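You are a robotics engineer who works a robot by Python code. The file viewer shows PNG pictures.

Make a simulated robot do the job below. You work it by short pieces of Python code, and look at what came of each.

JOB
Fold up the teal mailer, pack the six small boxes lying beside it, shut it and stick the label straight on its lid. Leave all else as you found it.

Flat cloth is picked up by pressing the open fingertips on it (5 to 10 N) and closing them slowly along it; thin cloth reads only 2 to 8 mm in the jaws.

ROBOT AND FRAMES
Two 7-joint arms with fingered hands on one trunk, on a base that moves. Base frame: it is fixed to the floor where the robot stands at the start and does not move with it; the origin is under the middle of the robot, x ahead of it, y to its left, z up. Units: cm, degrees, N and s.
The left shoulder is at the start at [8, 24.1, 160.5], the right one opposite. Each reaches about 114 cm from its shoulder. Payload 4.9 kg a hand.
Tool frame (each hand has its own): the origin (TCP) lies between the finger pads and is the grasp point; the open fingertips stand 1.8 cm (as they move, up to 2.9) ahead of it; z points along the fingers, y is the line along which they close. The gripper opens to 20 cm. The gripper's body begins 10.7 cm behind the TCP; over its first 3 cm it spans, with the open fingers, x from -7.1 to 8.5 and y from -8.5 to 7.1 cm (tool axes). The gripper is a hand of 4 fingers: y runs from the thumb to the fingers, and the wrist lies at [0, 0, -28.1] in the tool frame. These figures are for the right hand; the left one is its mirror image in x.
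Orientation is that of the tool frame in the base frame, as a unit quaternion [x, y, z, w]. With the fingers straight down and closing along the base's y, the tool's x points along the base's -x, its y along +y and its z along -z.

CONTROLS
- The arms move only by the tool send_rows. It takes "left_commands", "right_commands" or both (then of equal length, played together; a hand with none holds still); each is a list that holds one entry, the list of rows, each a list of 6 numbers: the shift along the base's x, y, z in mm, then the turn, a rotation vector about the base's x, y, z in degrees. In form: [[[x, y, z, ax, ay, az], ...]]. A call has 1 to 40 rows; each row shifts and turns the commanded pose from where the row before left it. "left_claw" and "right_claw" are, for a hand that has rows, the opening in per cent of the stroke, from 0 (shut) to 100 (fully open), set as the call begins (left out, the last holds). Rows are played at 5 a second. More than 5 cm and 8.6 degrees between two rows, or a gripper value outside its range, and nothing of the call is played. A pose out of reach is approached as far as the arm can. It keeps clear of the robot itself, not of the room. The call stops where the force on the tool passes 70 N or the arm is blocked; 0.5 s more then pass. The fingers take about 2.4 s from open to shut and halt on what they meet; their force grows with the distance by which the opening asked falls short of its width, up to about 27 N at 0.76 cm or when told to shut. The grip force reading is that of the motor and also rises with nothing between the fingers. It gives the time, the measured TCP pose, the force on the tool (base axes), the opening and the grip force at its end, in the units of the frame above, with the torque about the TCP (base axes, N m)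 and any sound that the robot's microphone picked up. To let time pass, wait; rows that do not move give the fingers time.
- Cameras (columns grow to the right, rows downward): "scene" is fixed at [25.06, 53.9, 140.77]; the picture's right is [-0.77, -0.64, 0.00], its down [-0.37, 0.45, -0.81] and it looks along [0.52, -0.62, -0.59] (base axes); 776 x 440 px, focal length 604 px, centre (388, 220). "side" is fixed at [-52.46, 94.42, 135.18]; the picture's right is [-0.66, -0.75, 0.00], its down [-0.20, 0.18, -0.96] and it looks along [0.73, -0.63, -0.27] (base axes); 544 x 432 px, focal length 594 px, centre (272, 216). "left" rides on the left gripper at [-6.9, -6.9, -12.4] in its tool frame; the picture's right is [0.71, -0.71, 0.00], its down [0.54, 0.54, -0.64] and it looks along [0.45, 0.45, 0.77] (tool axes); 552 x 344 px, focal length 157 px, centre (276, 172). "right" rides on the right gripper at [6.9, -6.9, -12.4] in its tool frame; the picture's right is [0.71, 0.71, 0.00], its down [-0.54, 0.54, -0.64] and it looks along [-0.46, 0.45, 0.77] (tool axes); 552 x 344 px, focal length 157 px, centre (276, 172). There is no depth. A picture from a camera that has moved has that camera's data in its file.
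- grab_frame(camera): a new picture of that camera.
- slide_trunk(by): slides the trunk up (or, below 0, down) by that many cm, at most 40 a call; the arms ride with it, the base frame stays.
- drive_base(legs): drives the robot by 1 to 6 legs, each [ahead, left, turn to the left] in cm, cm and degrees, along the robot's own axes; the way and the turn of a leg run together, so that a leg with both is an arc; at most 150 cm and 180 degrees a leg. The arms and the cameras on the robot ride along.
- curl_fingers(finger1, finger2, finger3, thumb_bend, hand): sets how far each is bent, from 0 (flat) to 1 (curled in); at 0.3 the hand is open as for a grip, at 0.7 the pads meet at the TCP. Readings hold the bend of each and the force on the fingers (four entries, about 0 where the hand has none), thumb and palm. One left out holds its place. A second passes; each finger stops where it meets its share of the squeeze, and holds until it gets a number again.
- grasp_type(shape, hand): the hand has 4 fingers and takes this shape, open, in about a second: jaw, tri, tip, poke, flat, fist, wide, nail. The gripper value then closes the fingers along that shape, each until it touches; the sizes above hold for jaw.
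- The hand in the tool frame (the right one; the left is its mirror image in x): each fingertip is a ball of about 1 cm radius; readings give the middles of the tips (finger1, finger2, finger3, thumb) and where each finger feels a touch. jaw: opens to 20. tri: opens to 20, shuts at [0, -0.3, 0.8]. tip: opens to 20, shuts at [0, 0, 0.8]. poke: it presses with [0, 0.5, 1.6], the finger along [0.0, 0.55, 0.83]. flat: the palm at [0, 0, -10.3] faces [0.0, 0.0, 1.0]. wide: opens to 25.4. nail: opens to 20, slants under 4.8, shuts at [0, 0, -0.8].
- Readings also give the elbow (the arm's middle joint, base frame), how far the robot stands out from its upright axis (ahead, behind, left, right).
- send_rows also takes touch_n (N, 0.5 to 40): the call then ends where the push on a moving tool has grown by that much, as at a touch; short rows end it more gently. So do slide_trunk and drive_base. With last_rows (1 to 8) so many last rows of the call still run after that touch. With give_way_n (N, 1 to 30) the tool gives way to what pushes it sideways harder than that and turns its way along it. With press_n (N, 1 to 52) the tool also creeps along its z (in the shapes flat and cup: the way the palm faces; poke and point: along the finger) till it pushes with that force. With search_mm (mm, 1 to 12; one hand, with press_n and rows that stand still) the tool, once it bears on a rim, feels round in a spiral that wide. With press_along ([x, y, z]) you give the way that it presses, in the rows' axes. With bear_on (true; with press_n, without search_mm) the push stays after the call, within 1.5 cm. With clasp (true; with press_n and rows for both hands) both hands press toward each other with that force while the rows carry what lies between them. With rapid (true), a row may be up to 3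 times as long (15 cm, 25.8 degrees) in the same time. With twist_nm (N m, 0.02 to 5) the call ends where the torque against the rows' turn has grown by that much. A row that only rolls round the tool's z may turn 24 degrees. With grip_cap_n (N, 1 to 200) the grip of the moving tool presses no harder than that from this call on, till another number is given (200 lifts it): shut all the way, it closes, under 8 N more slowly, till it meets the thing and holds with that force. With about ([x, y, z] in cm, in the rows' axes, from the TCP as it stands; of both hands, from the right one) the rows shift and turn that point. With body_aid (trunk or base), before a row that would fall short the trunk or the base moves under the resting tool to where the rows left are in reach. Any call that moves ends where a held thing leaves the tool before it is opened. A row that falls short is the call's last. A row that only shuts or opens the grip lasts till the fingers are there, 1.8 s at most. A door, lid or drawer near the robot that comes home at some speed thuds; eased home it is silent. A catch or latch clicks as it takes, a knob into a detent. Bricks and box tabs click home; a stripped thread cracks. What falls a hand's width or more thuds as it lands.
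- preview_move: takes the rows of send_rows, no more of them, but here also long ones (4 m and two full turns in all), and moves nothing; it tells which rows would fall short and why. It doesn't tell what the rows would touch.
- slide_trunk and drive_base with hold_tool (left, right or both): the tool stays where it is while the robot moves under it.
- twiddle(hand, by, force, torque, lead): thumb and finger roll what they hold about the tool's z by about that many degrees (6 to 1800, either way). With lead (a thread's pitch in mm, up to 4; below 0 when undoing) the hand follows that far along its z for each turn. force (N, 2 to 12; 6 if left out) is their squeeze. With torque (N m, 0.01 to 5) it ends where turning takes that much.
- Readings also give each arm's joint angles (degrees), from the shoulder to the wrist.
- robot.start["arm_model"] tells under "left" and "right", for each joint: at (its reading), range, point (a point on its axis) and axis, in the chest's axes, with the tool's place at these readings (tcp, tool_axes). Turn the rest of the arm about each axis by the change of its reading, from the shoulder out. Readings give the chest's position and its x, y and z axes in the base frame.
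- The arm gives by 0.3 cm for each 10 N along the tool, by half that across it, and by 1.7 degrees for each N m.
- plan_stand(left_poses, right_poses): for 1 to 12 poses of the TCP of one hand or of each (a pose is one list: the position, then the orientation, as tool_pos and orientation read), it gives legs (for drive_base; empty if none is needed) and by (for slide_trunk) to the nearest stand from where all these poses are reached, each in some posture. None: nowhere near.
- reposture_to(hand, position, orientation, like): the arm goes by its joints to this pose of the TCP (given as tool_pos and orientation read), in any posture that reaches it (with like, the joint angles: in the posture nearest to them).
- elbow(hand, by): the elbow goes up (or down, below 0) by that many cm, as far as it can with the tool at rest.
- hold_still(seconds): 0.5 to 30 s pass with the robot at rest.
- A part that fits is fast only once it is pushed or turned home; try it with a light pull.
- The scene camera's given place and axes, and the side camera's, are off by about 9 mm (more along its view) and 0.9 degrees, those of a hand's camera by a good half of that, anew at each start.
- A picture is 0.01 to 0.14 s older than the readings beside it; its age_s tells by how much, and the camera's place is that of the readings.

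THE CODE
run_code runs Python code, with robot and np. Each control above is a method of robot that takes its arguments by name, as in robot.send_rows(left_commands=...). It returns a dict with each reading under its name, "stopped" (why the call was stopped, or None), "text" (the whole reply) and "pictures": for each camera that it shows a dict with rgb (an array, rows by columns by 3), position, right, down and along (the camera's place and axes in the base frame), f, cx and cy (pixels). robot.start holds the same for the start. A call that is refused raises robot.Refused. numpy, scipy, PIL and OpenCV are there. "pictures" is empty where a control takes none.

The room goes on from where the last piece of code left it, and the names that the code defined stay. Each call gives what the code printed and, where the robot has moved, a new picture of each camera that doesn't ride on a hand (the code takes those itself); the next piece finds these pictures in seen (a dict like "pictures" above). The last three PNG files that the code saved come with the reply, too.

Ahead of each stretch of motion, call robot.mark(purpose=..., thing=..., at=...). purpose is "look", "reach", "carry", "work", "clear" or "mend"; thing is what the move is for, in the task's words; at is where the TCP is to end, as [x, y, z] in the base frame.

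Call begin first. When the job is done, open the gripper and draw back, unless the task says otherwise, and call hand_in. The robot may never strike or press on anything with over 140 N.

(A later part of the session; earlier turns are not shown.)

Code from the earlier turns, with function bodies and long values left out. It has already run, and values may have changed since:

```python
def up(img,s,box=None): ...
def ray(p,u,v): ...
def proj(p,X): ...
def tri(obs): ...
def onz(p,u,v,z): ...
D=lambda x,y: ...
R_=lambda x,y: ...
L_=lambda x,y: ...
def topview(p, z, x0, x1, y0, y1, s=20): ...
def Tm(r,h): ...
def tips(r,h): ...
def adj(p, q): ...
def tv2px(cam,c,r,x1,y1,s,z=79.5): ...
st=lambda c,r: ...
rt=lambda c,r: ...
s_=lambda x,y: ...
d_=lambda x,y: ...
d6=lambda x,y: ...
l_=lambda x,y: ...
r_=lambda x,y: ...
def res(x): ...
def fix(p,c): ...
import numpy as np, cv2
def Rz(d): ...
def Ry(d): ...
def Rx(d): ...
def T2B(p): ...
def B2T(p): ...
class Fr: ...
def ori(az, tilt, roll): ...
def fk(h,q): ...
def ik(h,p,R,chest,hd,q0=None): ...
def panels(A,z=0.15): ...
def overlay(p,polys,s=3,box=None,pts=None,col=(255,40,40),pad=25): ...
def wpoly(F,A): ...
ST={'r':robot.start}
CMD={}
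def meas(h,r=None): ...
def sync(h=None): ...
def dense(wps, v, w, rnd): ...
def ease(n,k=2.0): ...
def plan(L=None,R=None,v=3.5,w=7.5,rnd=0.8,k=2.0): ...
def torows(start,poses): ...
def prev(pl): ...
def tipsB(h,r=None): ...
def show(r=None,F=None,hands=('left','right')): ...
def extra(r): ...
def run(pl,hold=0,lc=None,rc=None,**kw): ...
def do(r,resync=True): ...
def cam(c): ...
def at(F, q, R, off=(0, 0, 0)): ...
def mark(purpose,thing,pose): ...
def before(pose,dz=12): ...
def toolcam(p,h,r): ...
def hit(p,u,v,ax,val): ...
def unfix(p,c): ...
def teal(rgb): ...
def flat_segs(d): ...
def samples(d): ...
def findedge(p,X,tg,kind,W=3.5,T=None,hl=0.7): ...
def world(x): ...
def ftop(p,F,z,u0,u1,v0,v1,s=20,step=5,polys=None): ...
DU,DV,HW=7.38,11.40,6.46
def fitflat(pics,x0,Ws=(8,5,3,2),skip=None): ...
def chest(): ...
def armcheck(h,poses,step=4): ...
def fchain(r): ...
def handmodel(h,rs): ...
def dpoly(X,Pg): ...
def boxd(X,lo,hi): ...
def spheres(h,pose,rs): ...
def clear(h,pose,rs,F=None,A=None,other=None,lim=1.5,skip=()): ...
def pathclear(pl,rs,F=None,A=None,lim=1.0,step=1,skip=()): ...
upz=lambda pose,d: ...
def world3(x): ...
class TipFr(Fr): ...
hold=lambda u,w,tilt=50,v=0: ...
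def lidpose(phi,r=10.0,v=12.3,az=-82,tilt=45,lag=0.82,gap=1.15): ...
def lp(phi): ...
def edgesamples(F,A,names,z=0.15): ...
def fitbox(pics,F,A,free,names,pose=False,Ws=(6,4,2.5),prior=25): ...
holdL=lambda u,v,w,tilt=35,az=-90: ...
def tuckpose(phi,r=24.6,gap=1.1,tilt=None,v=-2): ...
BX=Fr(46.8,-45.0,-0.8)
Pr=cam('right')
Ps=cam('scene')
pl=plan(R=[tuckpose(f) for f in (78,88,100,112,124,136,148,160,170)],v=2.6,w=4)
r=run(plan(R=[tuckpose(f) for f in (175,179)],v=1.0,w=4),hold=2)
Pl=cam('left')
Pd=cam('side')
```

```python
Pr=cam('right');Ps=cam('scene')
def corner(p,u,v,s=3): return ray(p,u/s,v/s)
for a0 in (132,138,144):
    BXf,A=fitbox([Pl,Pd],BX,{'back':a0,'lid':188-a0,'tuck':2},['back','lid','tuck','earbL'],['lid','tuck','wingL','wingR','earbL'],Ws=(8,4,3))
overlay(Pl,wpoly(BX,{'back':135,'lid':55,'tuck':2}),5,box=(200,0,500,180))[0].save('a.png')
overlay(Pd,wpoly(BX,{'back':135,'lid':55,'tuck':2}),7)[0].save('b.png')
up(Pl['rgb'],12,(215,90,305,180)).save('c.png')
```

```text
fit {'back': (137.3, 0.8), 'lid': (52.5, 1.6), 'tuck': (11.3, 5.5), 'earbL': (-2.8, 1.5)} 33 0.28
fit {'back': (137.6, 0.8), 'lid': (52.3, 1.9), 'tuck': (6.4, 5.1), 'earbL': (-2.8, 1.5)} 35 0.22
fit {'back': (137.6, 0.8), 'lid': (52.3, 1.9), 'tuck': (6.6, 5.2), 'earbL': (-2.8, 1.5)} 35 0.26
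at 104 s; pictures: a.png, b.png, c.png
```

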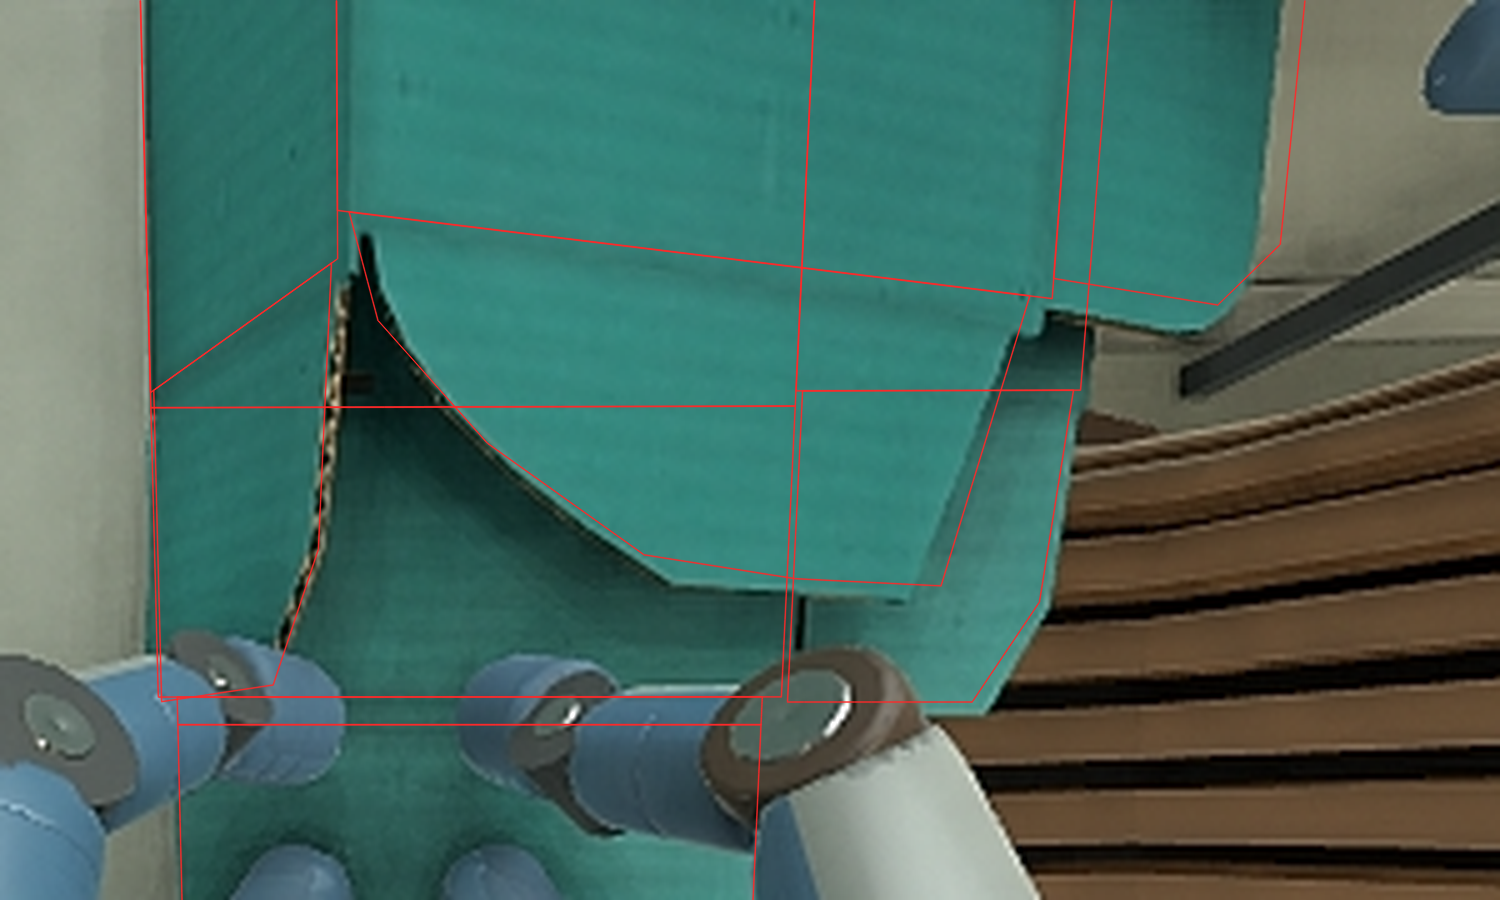

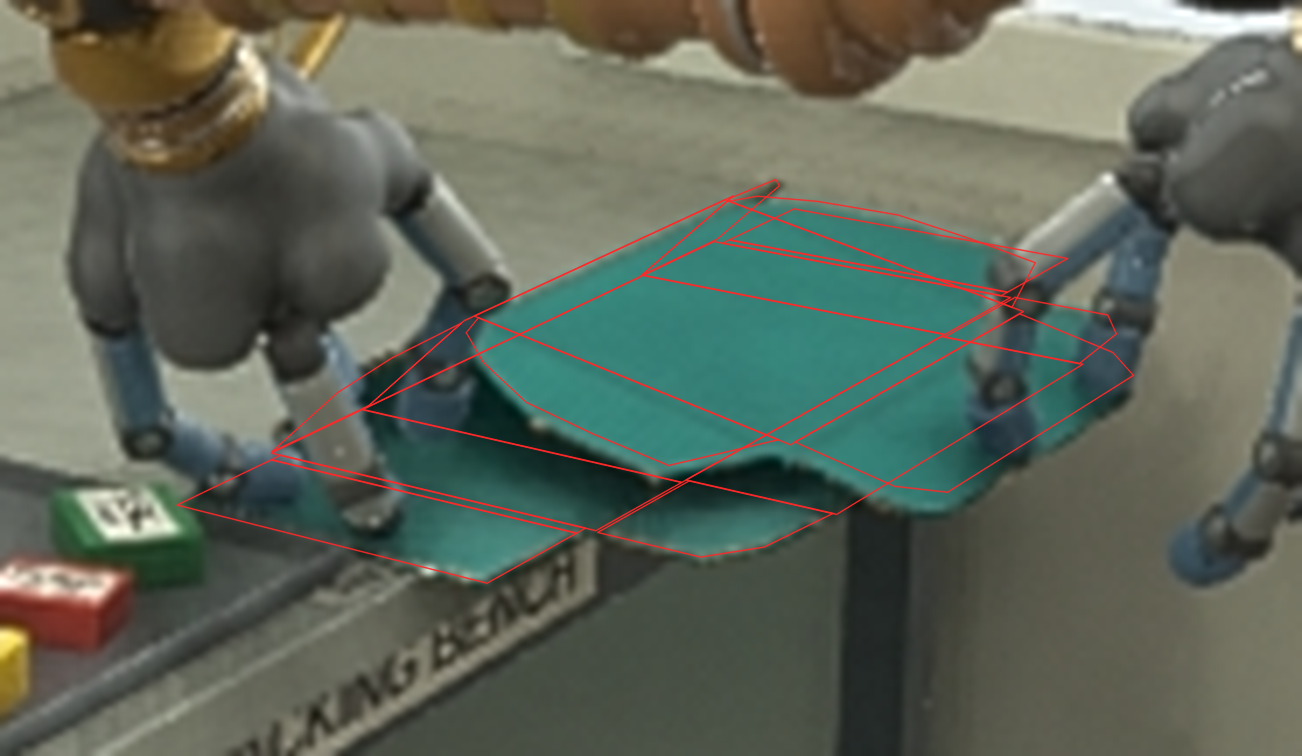

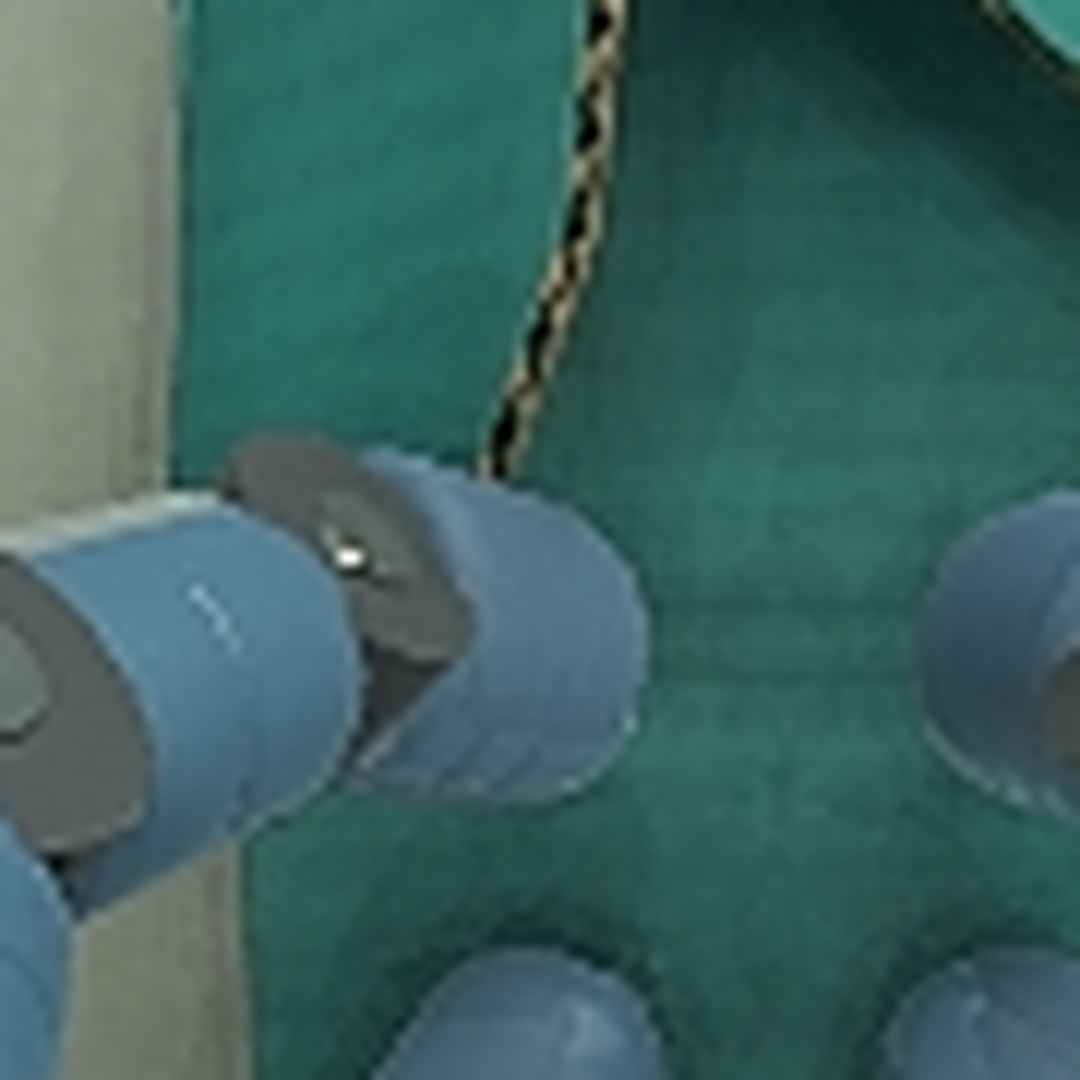

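```python
mark('mend','back wall of the teal mailer',CMD['left'])
print(ST['r']['left_bend'])
r=do(robot.curl_fingers(finger1=0.68,hand='left'),resync=False); show(F=BX)
Pl=cam('left');Pd=cam('side')
for a0 in (137,147):
    BXf,A=fitbox([Pl,Pd],BX,{'back':a0,'lid':188-a0,'tuck':2},['back','lid','tuck'],['lid','tuck','wingL','wingR','earbL'],Ws=(8,4,3))
overlay(Pl,wpoly(BX,A),5,box=(200,0,500,180))[0].save('a.png')
```

```text
[0.62, 0.62, 0.62, 0.62]
  >> ['left_mean force: [1.25, 1.32, 20.86]', 'left_touch: [-, [0.61, 2.79, 1.88], [2.78, 0.53, 1.87], -]', 'right_mean force: [-0.17, -0.03, 1.17]', 'right_touch: [-, -, [-5.92, 0.59, 1.91], -]']
t 104.8 stopped None | chest [-0.79, -28.7, 158.7] [('left_touch', [None, [0.61, 2.79, 1.88], [2.78, 0.53, 1.87], None]), ('right_touch', [None, None, [-5.92, 0.59, 1.91], None])]
  left tcp [ 1.74 21.27  3.21] err [ 0.24  0.05 -0.36] 0.4 F [ 1.9  0.8 21.2] M [ 0.18  0.03 -0.08] w 1.86 ff [0.0, 8.3, 12.7, 0.1, 0.1, 0.0]
     tips [[2.8, 20.0, 3.2], [3.9, 22.5, 1.3], [-0.2, 22.5, 1.3], [-0.4, 19.1, 3.8]] q [-12, 4, 7, 80, 35, -83, 44] elbowT [ 8. -5. 34.]
  right tcp [-21.01  -2.23   0.84] err [ 0.12 -0.23  0.01] 0.5 F [0.4 0.9 0.4] M [ 0.05 -0.07  0.01] w 10.04 ff [0.0, 0.0, 0.9, 0.0, 0.1, 0.0]
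     tips [[-24.7, -6.4, -1.5], [-24.6, 2.0, -1.5], [-16.9, 1.9, 1.7], [-16.8, -6.4, 1.8]] q [-5, -38, -5, 114, -8, -54, -122] elbowT [-23. -54.  41.]
fit {'back': (137.2, 0.7), 'lid': (55.5, 1.6), 'tuck': (-0.1, 6.1)} 36 0.36
fit {'back': (137.6, 0.7), 'lid': (52.0, 2.5), 'tuck': (7.5, 7.0)} 38 0.38
at 105 s; pictures: scene, side, a.png
```

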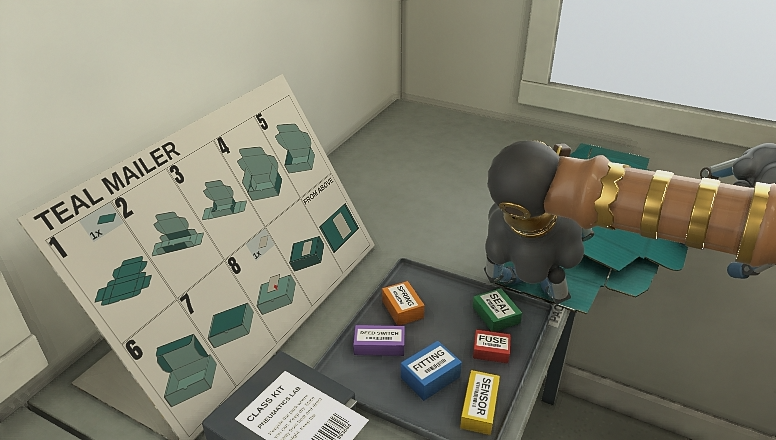

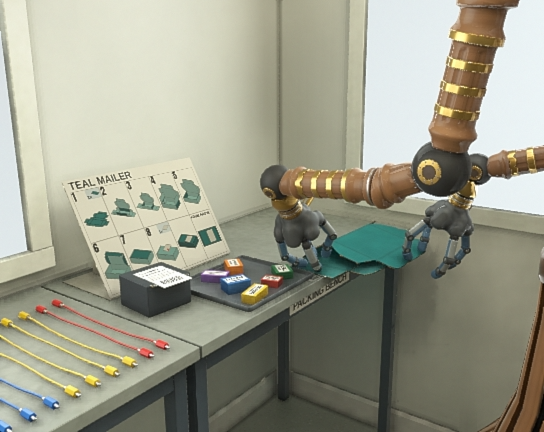

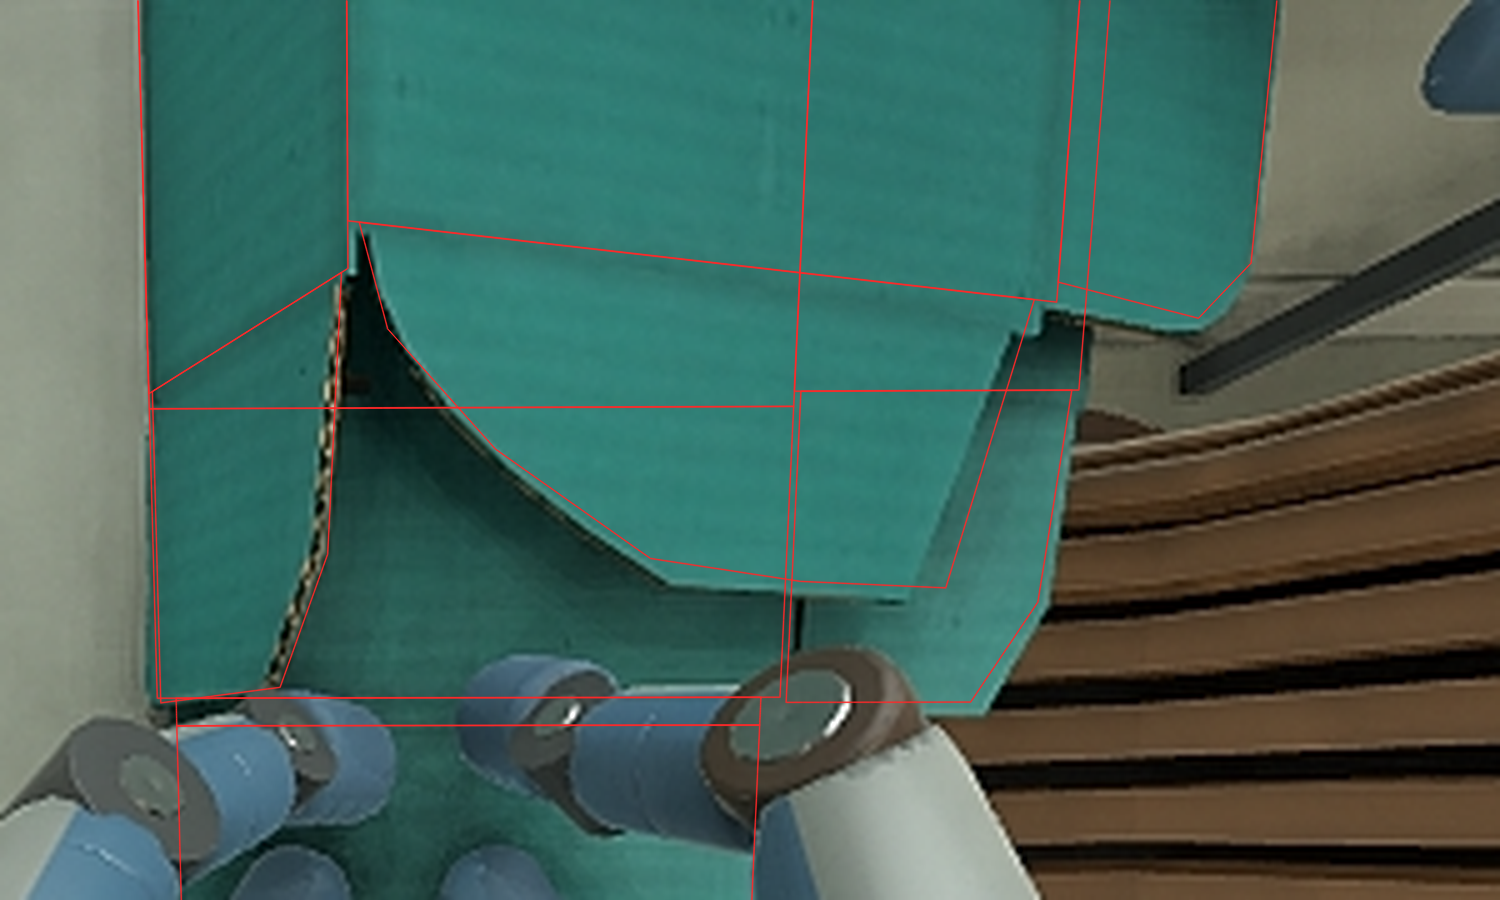

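```python
mark('work','lid of the teal mailer',tuckpose(76))
def tp2(f): 
    p,R=tuckpose(f); c,s_=np.cos(np.radians(f)),np.sin(np.radians(f))
    return p-BX.R@np.array([c,0,s_])*0.6,R
r=run(plan(R=[tp2(f) for f in (170,158,146,134,122,110,98,88,78)],v=2.6,w=4),hold=1); show(F=BX,hands=['right'])
Pl=cam('left');Pr=cam('right');Ps=cam('scene');Pd=cam('side')
best=None
for a0,l0 in ((60,25),(66,25),(66,18),(60,32)):
    BXf,A=fitbox([Ps,Pd,Pr,Pl],BX,{'back':a0,'lid':l0},['back','lid'],['lid','tuck','wingL','wingR','earbL','earbR'],Ws=(7,4,3))
overlay(Pl,wpoly(BX,A),3,box=(0,0,552,344))[0].save('a.png')
overlay(Pr,wpoly(BX,A),3,box=(0,0,552,344))[0].save('b.png')
overlay(Ps,wpoly(BX,A),4)[0].save('c.png')
```

```text
>> ['left_touch: [-, [0.57, 2.75, 1.93], [2.76, 0.62, 1.85], -]', "right joints allow a turn about the tool's z of: [300.0, -40.0]"]
t 108.9 stopped None | chest [-0.76, -28.67, 158.8] [('left_touch', [None, [0.57, 2.75, 1.93], [2.76, 0.62, 1.85], None])]
  right tcp [ 9.05 -2.28 22.71] err [-0.09 -0.28  0.04] 0.3 F [-0.7 -0.9 -0.5] M [-0.02  0.02 -0.03] w 10.03 ff [0.1, 0.1, 0.1, 0.0, 0.1, 0.0]
     tips [[5.2, -6.5, 20.7], [5.2, 2.0, 20.8], [13.3, 2.0, 23.2], [13.4, -6.5, 23.3]] q [-4, 5, -2, 112, -2, -100, -129] elbowT [  9. -51.  34.]
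fit {'back': (74.8, 0.4), 'lid': (10.1, 1.2)} 47 0.52
fit {'back': (75.0, 0.3), 'lid': (21.6, 0.4)} 144 0.58
fit {'back': (74.8, 0.4), 'lid': (10.1, 1.2)} 47 0.47
fit {'back': (73.8, 0.4), 'lid': (27.3, 0.6)} 133 0.86
at 109 s; pictures: scene, side, a.png, b.png, c.png
```

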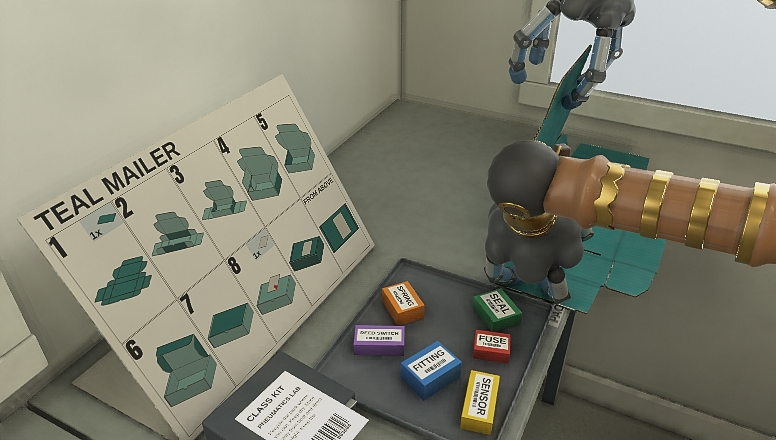

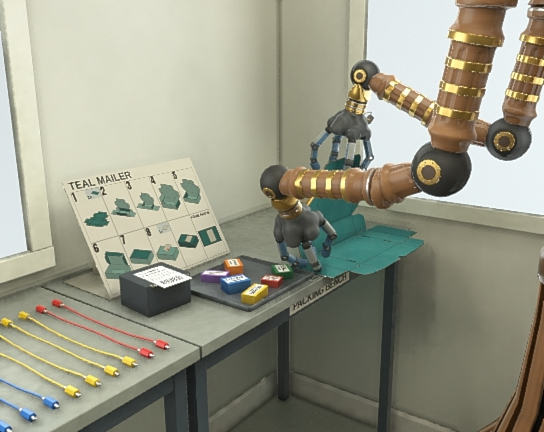

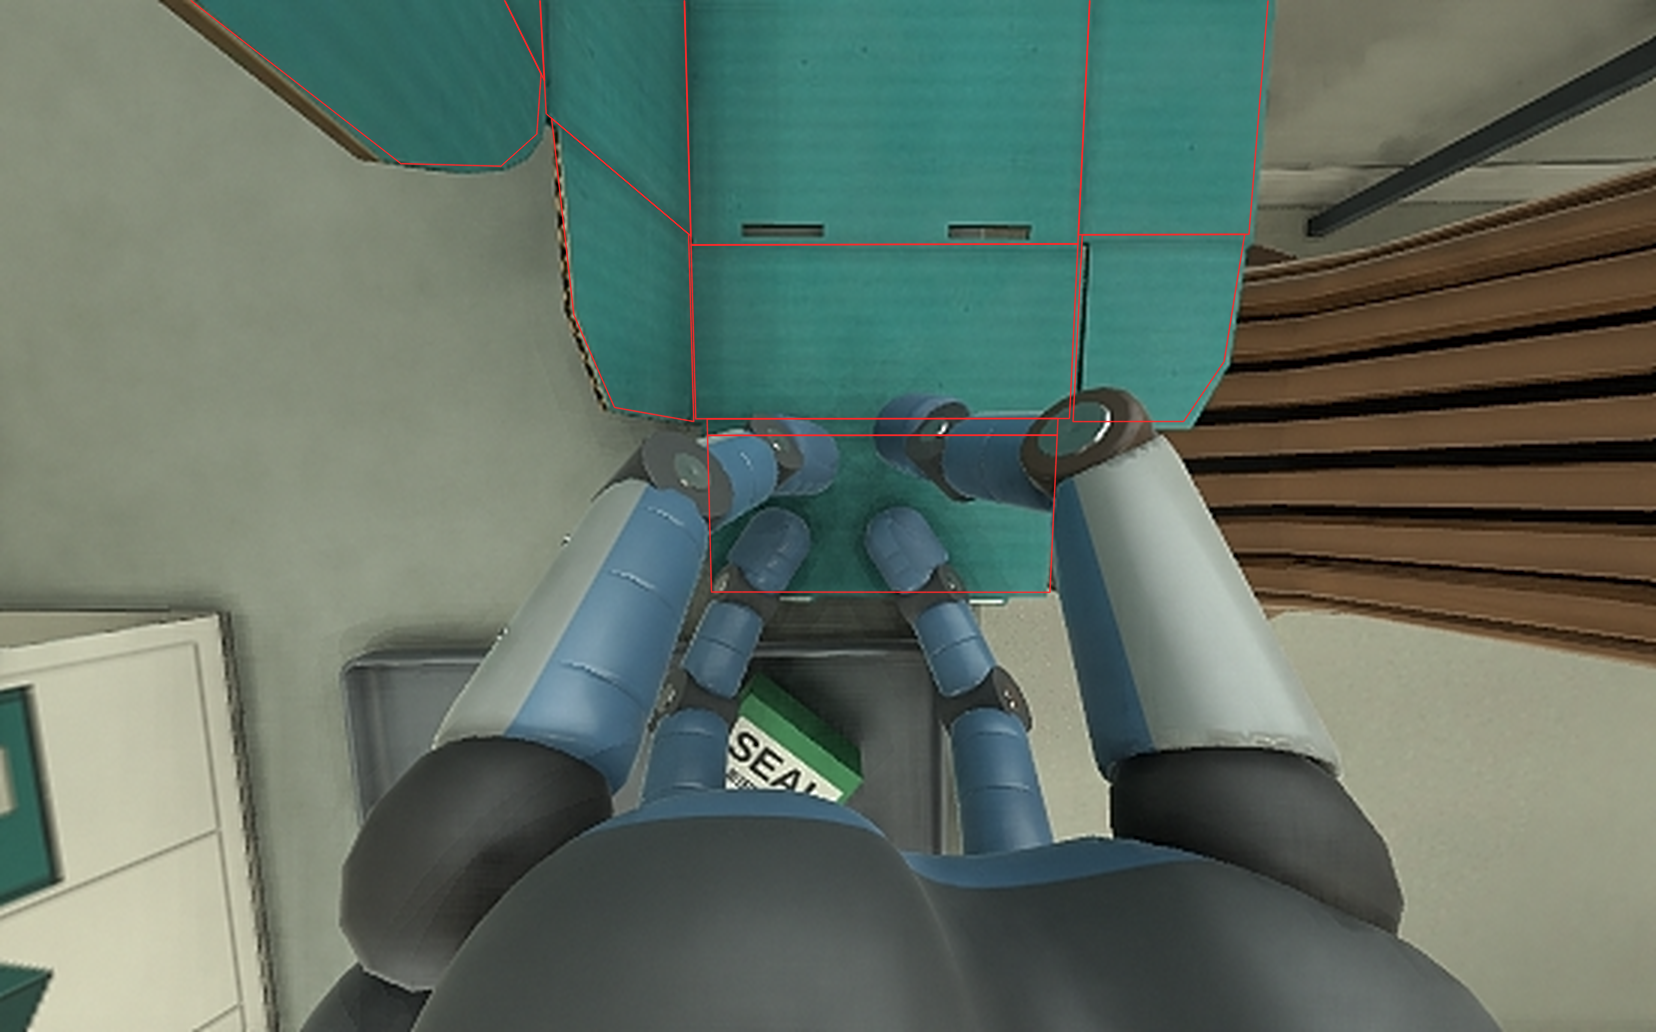

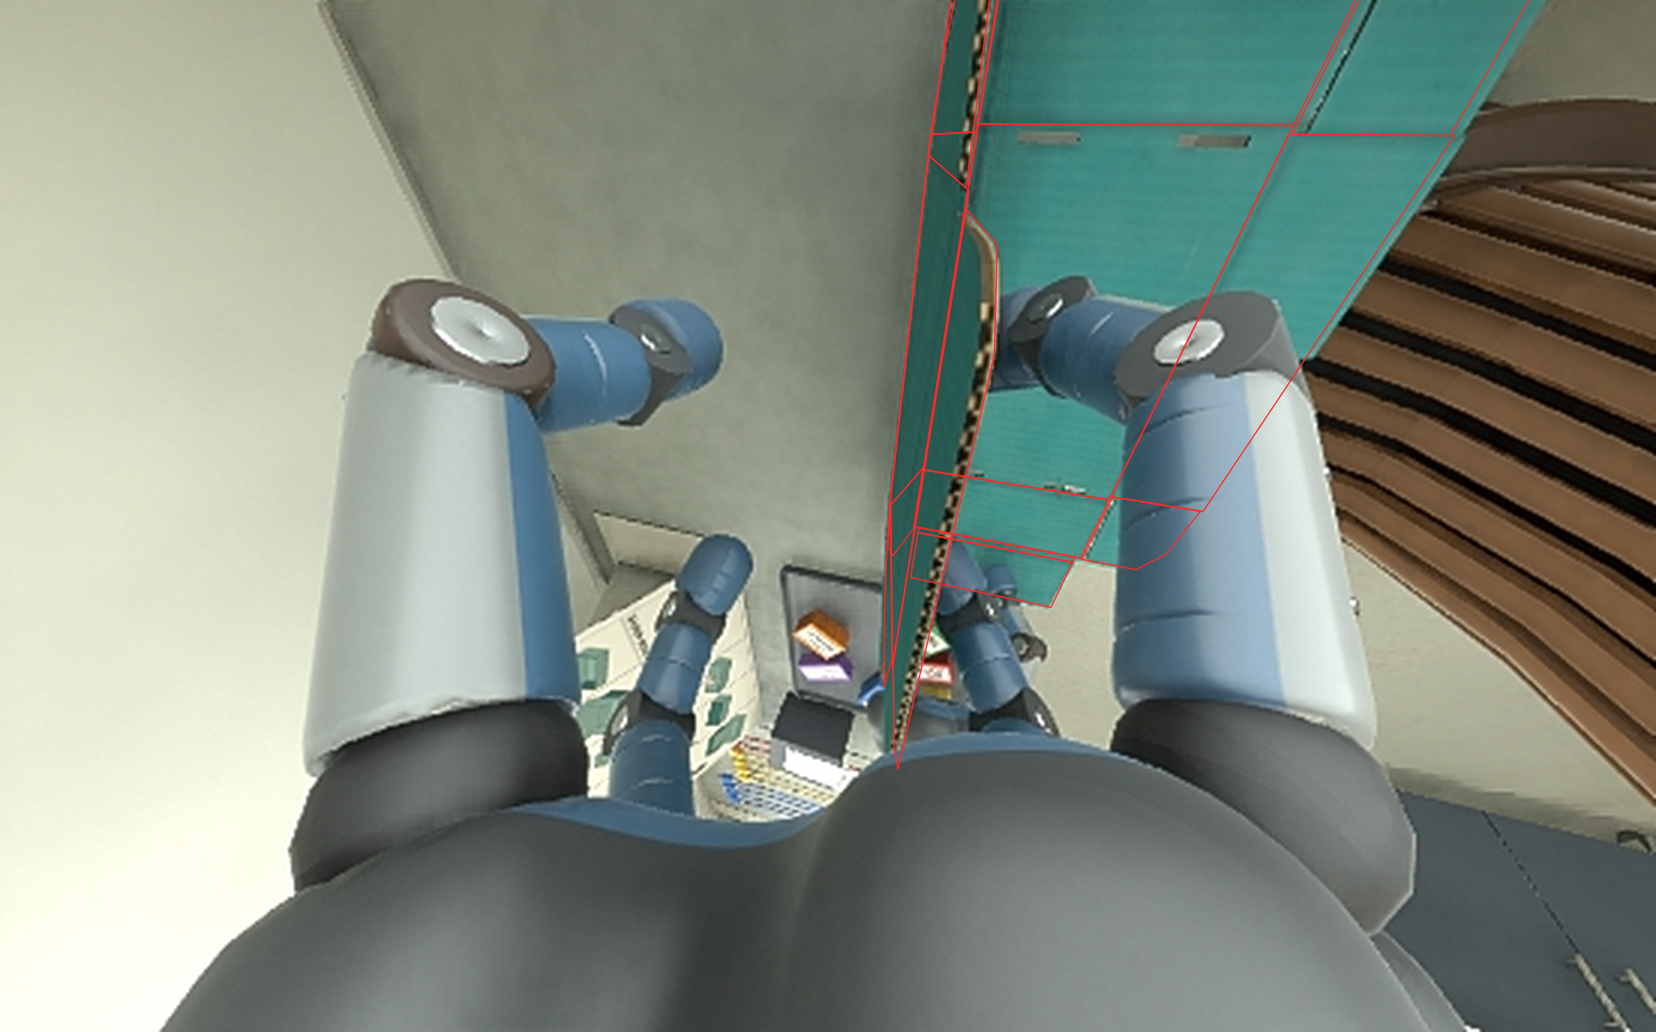

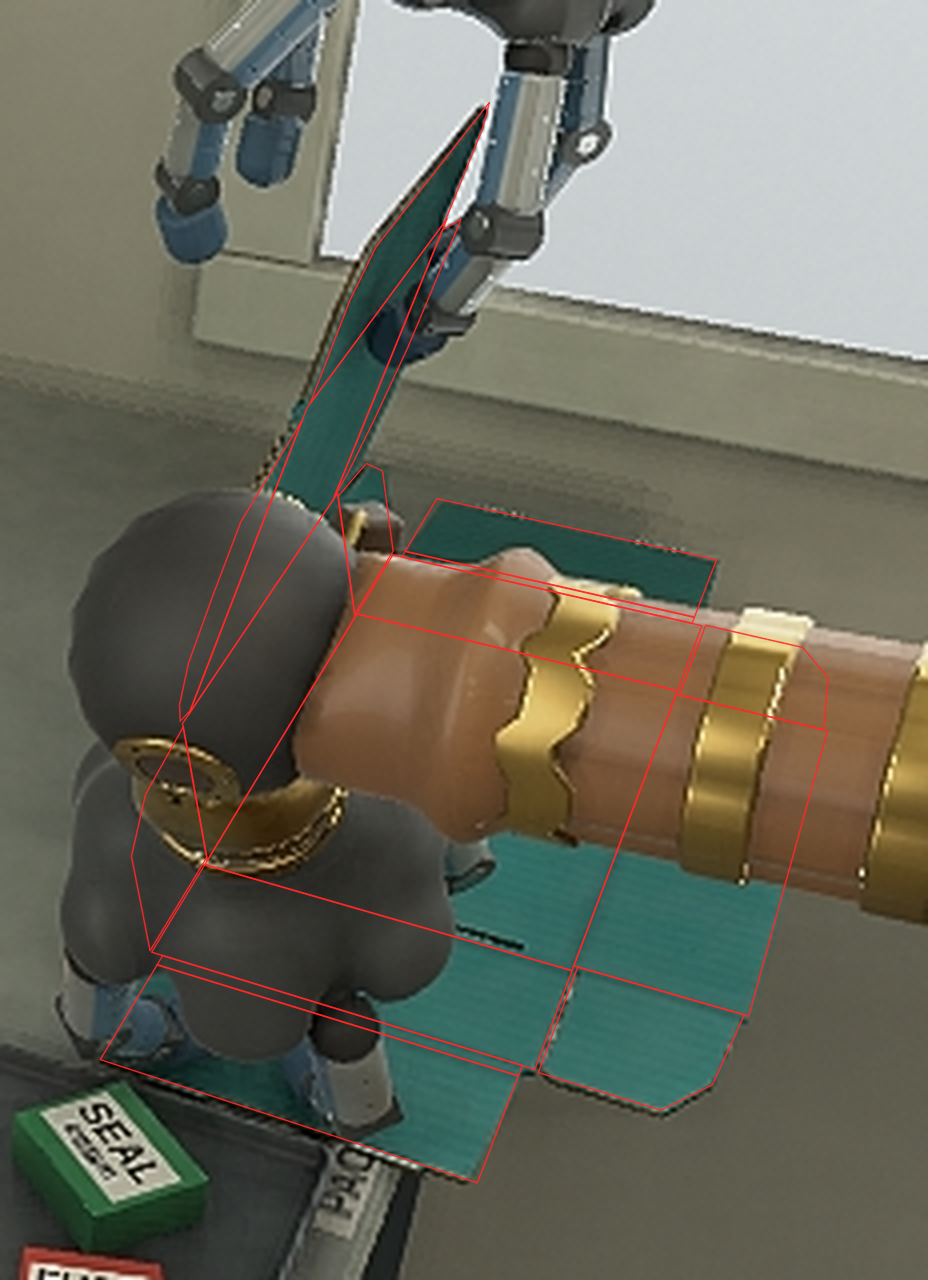

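```python
A={'back':73.5,'lid':27.5}
def bend(r): return 0.3+0.4*(11-r)/10
rsL=[2.5,8.5,3.7,2.5]   # f1 (upper), f2 (rear), f3 (lower), thumb (front)
def restr(u,v,w,tilt=55): return at(BX,[u,v,w],ori(-90,tilt,0),[0,rsL[1],0.8])
g=restr(9.5,10.5,4.4)
for AA in ({'back':78,'lid':27},{'back':78,'lid':0},{'back':78,'lid':-33}): print(AA,clear('left',g,rsL,BX,AA,lim=2))
X,rad,N=spheres('left',g,rsL); XB=BX.inv(X)
for nm in ('f3tip','f3dist','f3mid','f2tip'): print(nm,[np.r_[XB[i],XB[i,2]-rad[i]].round(2).tolist() for i in range(len(N)) if N[i]==nm][0])
armcheck('left',[g])
NEAR=np.array([3,3,0.8])
def backpose(tot,rr=16.3,v=-2,wall=78):
    hu,hw=DU+HW*np.cos(np.radians(wall)),0.15+HW*np.sin(np.radians(wall))
    c,s_=np.cos(np.radians(tot)),np.sin(np.radians(tot))
    return at(BX,[hu+rr*c-1.3*s_,v,hw+rr*s_+1.3*c],ori(0,np.interp(tot,[45,105],[12,20]),-45),NEAR)
for tot in (105,90,75,60,45): print(tot,clear('right',backpose(tot),6,BX,{'back':78,'lid':tot-78},other=(g,rsL),lim=2))
armcheck('right',[backpose(t) for t in (105,90,75,60,45)],1)
```

```text
{'back': 78, 'lid': 27} {'table': (0.1, 'f3dist'), 'base': (0.5, 'f3tip'), 'back': (0.1, 'f2dist'), 'earbL': (-0.0, 'f2mid'), 'lid': (0.9, 'f2dist'), 'wingL': (0.7, 'f2mid'), 'sideL': (-0.1, 'f3dist'), 'spL': (0.2, 'f3mid'), 'inL': (0.3, 'f3mid')}
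{'back': 78, 'lid': 0} {'table': (0.1, 'f3dist'), 'base': (0.5, 'f3tip'), 'back': (0.1, 'f2dist'), 'earbL': (-0.0, 'f2mid'), 'lid': (0.9, 'f2dist'), 'wingL': (0.5, 'f2mid'), 'sideL': (-0.1, 'f3dist'), 'spL': (0.2, 'f3mid'), 'inL': (0.3, 'f3mid')}
{'back': 78, 'lid': -33} {'table': (0.1, 'f3dist'), 'base': (0.5, 'f3tip'), 'back': (0.1, 'f2dist'), 'earbL': (-0.0, 'f2mid'), 'lid': (0.9, 'f2dist'), 'wingL': (0.0, 'f2mid'), 'sideL': (-0.1, 'f3dist'), 'spL': (0.2, 'f3mid'), 'inL': (0.3, 'f3mid')}
f3tip [1.0, 12.62, 1.37, 0.37]
f3dist [1.0, 15.24, 1.25, 0.2]
f3mid [1.0, 19.23, 1.79, 0.64]
f2tip [9.5, 10.5, 4.4, 3.4]
l [ 48. -34.   5.] [-13.   6.   5.  70.  56. -76.  -7.] 0.0 elbow [10. -5. 35.] wrist [ 48. -11.  21.]
l [ 48. -34.   5.] [-13.   6.   5.  70.  56. -76.  -7.] 0.0 elbow [10. -5. 35.] wrist [ 48. -11.  21.]
105 {'lid': (1.2, 'f2tip'), 'tuck': (0.2, 'f1tip')}
90 {'lid': (1.2, 'f2tip'), 'tuck': (0.2, 'f2tip')}
75 {'lid': (1.1, 'f1tip'), 'tuck': (0.2, 'f2tip')}
60 {'lid': (1.1, 'f1tip'), 'tuck': (0.2, 'f2tip')}
45 {'lid': (1.1, 'f1tip'), 'tuck': (0.2, 'f1tip')}
r [ 54. -47.  24.] [  -4.    1.   -2.  117.   -2.  -99. -129.] 0.0 elbow [  6. -51.  34.] wrist [ 44. -47.  50.]
r [ 58. -47.  25.] [  -4.    8.   -2.  111.   -2. -101. -129.] 0.0 elbow [ 11. -51.  35.] wrist [ 49. -47.  52.]
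r [ 62. -47.  24.] [  -4.   14.   -1.  102.   -1. -101. -129.] 0.0 elbow [ 16. -51.  37.] wrist [ 55. -47.  51.]
r [ 66. -47.  23.] [  -4.   20.   -0.   93.   -1.  -99. -130.] 0.0 elbow [ 20. -50.  38.] wrist [ 60. -47.  50.]
r [ 70. -47.  21.] [  -4.   25.   -0.   82.   -1.  -95. -130.] 0.0 elbow [ 24. -50.  40.] wrist [ 64. -47.  48.]
r [ 70. -47.  21.] [  -4.   25.    0.   82.   -1.  -95. -130.] 0.0 elbow [ 24. -50.  40.] wrist [ 64. -47.  48.]
at 109 s; pictures: none, as the robot has not moved
```

```python
sync('left'); pL,RLc=CMD['left']
mark('mend','lid of the teal mailer',g)
pl=plan(L=[(pL+[0,0,3],RLc),restr(11.0,21,8.2)],v=2,w=7); pathclear(pl,{'left':3,'right':6},BX,A,lim=0.8)
r=run(pl)
r=do(robot.curl_fingers(finger1=bend(rsL[0]),finger2=bend(rsL[1]),finger3=bend(rsL[2]),thumb_bend=bend(rsL[3]),hand='left'),resync=False); sync('left')
print(r['left_fingertips'])
pl=plan(L=[restr(10.8,15,6.2),restr(10.6,10.5,5.3),restr(9.6,10.5,4.9)],v=1.5); pathclear(pl,{'left':rsL,'right':6},BX,A,lim=0.3)
r=run(pl); show(F=BX,hands=['left'])
r=run({'left':[CMD['left']]*8},press_n=20,press_along=[0,0,-1],bear_on=True); show(F=BX,hands=['left'])
Pl=cam('left');Pr=cam('right');Ps=cam('scene');Pd=cam('side')
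BXf,A2=fitbox([Ps,Pd,Pr,Pl],BX,{'back':77,'lid':26},['back','lid'],['lid','tuck','wingL','wingR','earbL','earbR'],Ws=(7,4,3))
overlay(Pl,wpoly(BX,A2),3,box=(0,0,552,344))[0].save('a.png')
```

```text
0 l {'inL': (0.8, 'f3tip')}
  >> ['left_touch: [-, -, [5.24, 0.68, 2.67], -]', "left joints allow a turn about the tool's z of: [210.0, -130.0]", 'stopped in row 4 (left hand): the held thing left the tool; the commanded pose is now the measured one']
  >> ['left_mean force: [-0.24, 0.03, 0.86]', 'left_touch: [-, [0.4, 7.15, 2.18], -, -]', 'right_mean force: [0.22, 0.1, -0.24]']
[[-2.49, -0.01, 0.82], [-0.11, 7.01, 1.03], [4.25, -0.12, 1.24], [-0.07, -2.49, 0.9]]
0 l {'table': (0.2, 'f2tip')}
10 l {'back': (0.1, 'f2dist'), 'earbL': (0.1, 'f2dist')}
11 l {'back': (-0.4, 'f2dist'), 'earbL': (-0.4, 'f2dist'), 'lid': (0.2, 'f2dist'), 'wingL': (0.1, 'f2dist')}
  >> ['left_touch: [-, [-0.29, 7.75, 0.69], [6.53, 0.01, -0.35], -]', "left joints allow a turn about the tool's z of: [160.0, -180.0]"]
t 114.3 stopped None | chest [-0.42, -28.55, 158.79] [('left_touch', [None, [-0.29, 7.75, 0.69], [6.53, 0.01, -0.35], None])]
  left tcp [ 1.2  11.22  5.44] err [0.1  0.06 0.08] 0.9 F [2.2 1.  3.5] M [ 0.17 -0.08 -0.05] w 1.99 ff [0.1, 0.7, 4.3, 0.0, 0.0, 0.1]
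     tips [[1.2, 9.1, 7.0], [9.8, 10.6, 5.0], [1.3, 12.6, 1.7], [-1.3, 10.4, 4.9]] q [-13, 5, 5, 73, 55, -76, -6] elbowT [ 9. -5. 34.]
  >> ['left_mean force: [0.95, 3.47, 10.36]', 'left_touch: [-, -, [6.19, -0.09, -0.32], -]', 'right_mean force: [0.02, -0.2, 0.12]', "left joints allow a turn about the tool's z of: [160.0, -180.0]", 'stopped in row 5 (left hand): the held thing left the tool; the commanded pose is now the measured one']
t 115.7 stopped stopped in row 5 (left hand): the held thing left the tool; the commanded pose is now the measured one | chest [-0.34, -28.73, 158.73] [('left_touch', [None, None, [6.19, -0.09, -0.32], None])]
  left tcp [ 1.34 11.27  4.99] err [0. 0. 0.] 0.0 F [-0.2  0.5  5.8] M [0.28 0.02 0.02] w 1.99 ff [0.0, 0.1, 6.0, 0.1, 0.0, 0.0]
     tips [[1.3, 9.1, 6.5], [9.9, 10.6, 4.6], [1.2, 12.6, 1.5], [-1.1, 10.5, 4.5]] q [-13, 5, 4, 73, 54, -76, -6] elbowT [ 9. -5. 34.]
fit {'back': (76.3, 0.4), 'lid': (24.1, 0.5)} 119 0.73
at 116 s; pictures: scene, side, a.png
```

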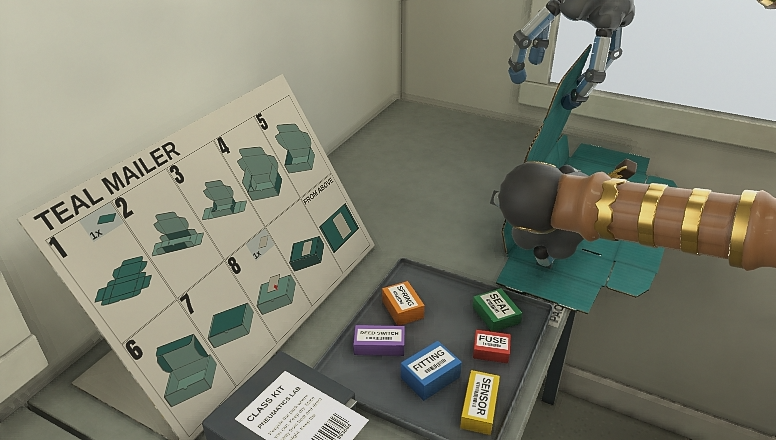

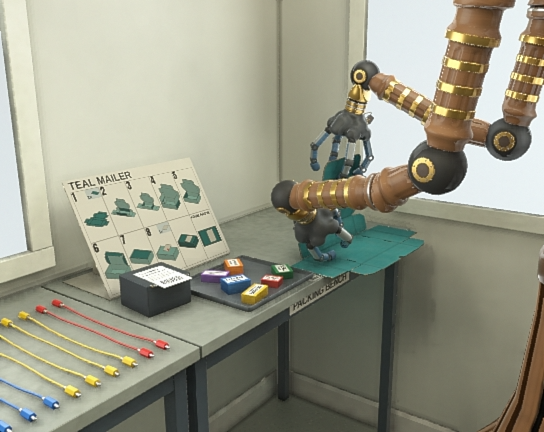

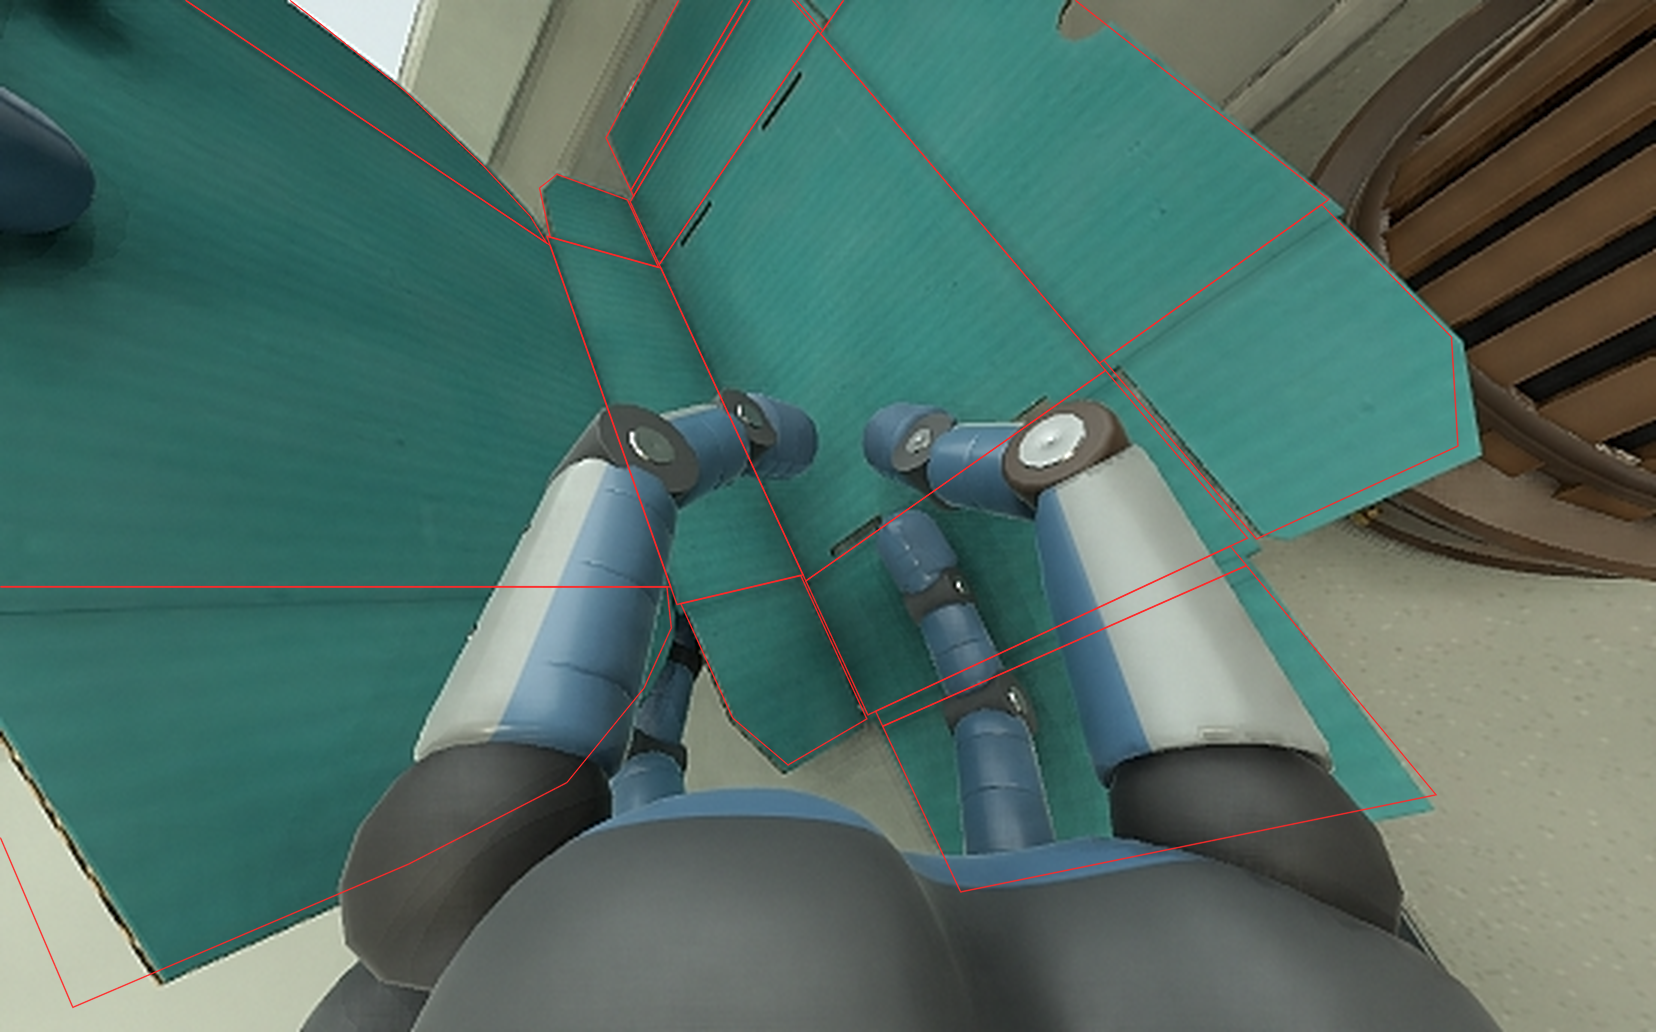

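```python
class Stop(Exception): pass
_run=run
def run(pl,hold=0,lc=None,rc=None,soft=False,**kw):
    # resumes after the false alarm of a lost hold; raises on any other unasked stop
    import re
    pl={h:list(ps)+[ps[-1]]*hold for h,ps in pl.items()}
    for attempt in range(6):
        n=len(next(iter(pl.values())))
        if n>40:
            run({h:ps[:40] for h,ps in pl.items()},lc=lc,rc=rc,soft=soft,**kw); pl={h:ps[40:] for h,ps in pl.items()}; lc=rc=None
            if ST['r']['stopped']: return ST['r']
            continue
        r=_run(pl,lc=lc,rc=rc,**kw); s=r['stopped']
        if not s: return r
        if 'held thing left' in s and not kw.get('_hold'):
            k=int(re.search(r'row (\d+)',s).group(1))
            if 'press_n' in kw:
                pl={h:[(p+CMD[h][0]-ps[min(k,n)-1][0],R) for p,R in ps[max(0,min(k-1,n-4)):]] for h,ps in pl.items()}
            else:
                i=min(range(min(k,n)),key=lambda j:sum(np.linalg.norm(ps[j][0]-CMD[h][0]) for h,ps in pl.items()))
                pl={h:ps[min(i+1,n-1):] for h,ps in pl.items()}
            lc=rc=None; continue
        if soft or 'touch_n' in kw: return r
        raise Stop(s)
    raise Stop('repeated stops')
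def extra(r):
    keys=set(robot.start.keys())
    return [l for l in r['text'].split('\n') if l.split(':')[0] not in keys and 'joints allow' not in l]
r=run({'left':[CMD['left']]*6},press_n=20,press_along=[0,0,-1],bear_on=True); show(F=BX,hands=['left'])
sync('right')
mark('mend','lid of the teal mailer',backpose(45))
for tots in ((100,90,80,75),(65,60)):
    r=run(plan(R=[backpose(t) for t in tots],v=1.3,w=4),hold=2); print(tots[-1],r['right_finger forces'],r['left_finger forces'])
Pl=cam('left');Pr=cam('right');Ps=cam('scene');Pd=cam('side')
BXf,A2=fitbox([Ps,Pd,Pr,Pl],BX,{'back':76,'lid':-15},['back','lid'],['lid','tuck','wingL','wingR','earbL','earbR'],Ws=(7,4,3))
overlay(Pl,wpoly(BX,A2),3,box=(0,0,552,344))[0].save('a.png');overlay(Ps,wpoly(BX,A2),4)[0].save('b.png')
```

```text
>> ['left_mean force: [-1.42, 2.93, 13.55]', 'left_still pressing with: 20', 'left_touch: [-, -, [5.63, -0.21, -0.4], -]', 'right_mean force: [0.05, -0.2, -0.02]']
t 117.0 stopped None | chest [-0.66, -28.55, 158.72] [('left_touch', [None, None, [5.63, -0.21, -0.4], None])]
  left tcp [ 1.38 11.56  4.63] err [ 0.04  0.29 -0.36] 0.5 F [-1.   4.7 15.9] M [0.82 0.08 0.03] w 1.99 ff [0.0, 0.0, 16.7, 0.0, 0.1, 0.0]
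     tips [[1.4, 9.4, 6.1], [9.9, 10.8, 4.3], [1.2, 12.6, 1.9], [-1.1, 10.8, 4.1]] q [-13, 6, 4, 72, 54, -76, -6] elbowT [ 9. -5. 35.]
  >> ['left_mean force: [-1.0, 5.98, 18.23]', 'left_still pressing with: 20', 'left_touch: [-, [-0.33, 7.8, 0.45], [5.39, -0.23, -0.35], -]', 'right_mean force: [-0.27, 0.19, 0.13]']
75 [0.1, 0.2, 0.0, 0.0, 0.0, 0.0] [0.1, 1.9, 20.5, 0.0, 0.0, 0.1]
  >> ['left_mean force: [-0.52, 6.23, 18.59]', 'left_still pressing with: 20', 'left_touch: [-, [-0.38, 7.97, 0.36], [5.3, -0.34, -0.4], -]', 'right_mean force: [-0.21, -0.11, 0.13]', 'right_touch: [[5.93, -0.5, 2.02], -, -, -]']
60 [0.7, 0.0, 0.1, 0.0, 0.0, 0.0] [0.0, 3.3, 20.7, 0.0, 0.1, 0.0]
fit {'back': (68.4, 0.7), 'lid': (-3.0, 0.9)} 84 0.71
at 121 s; pictures: scene, side, a.png, b.png
```

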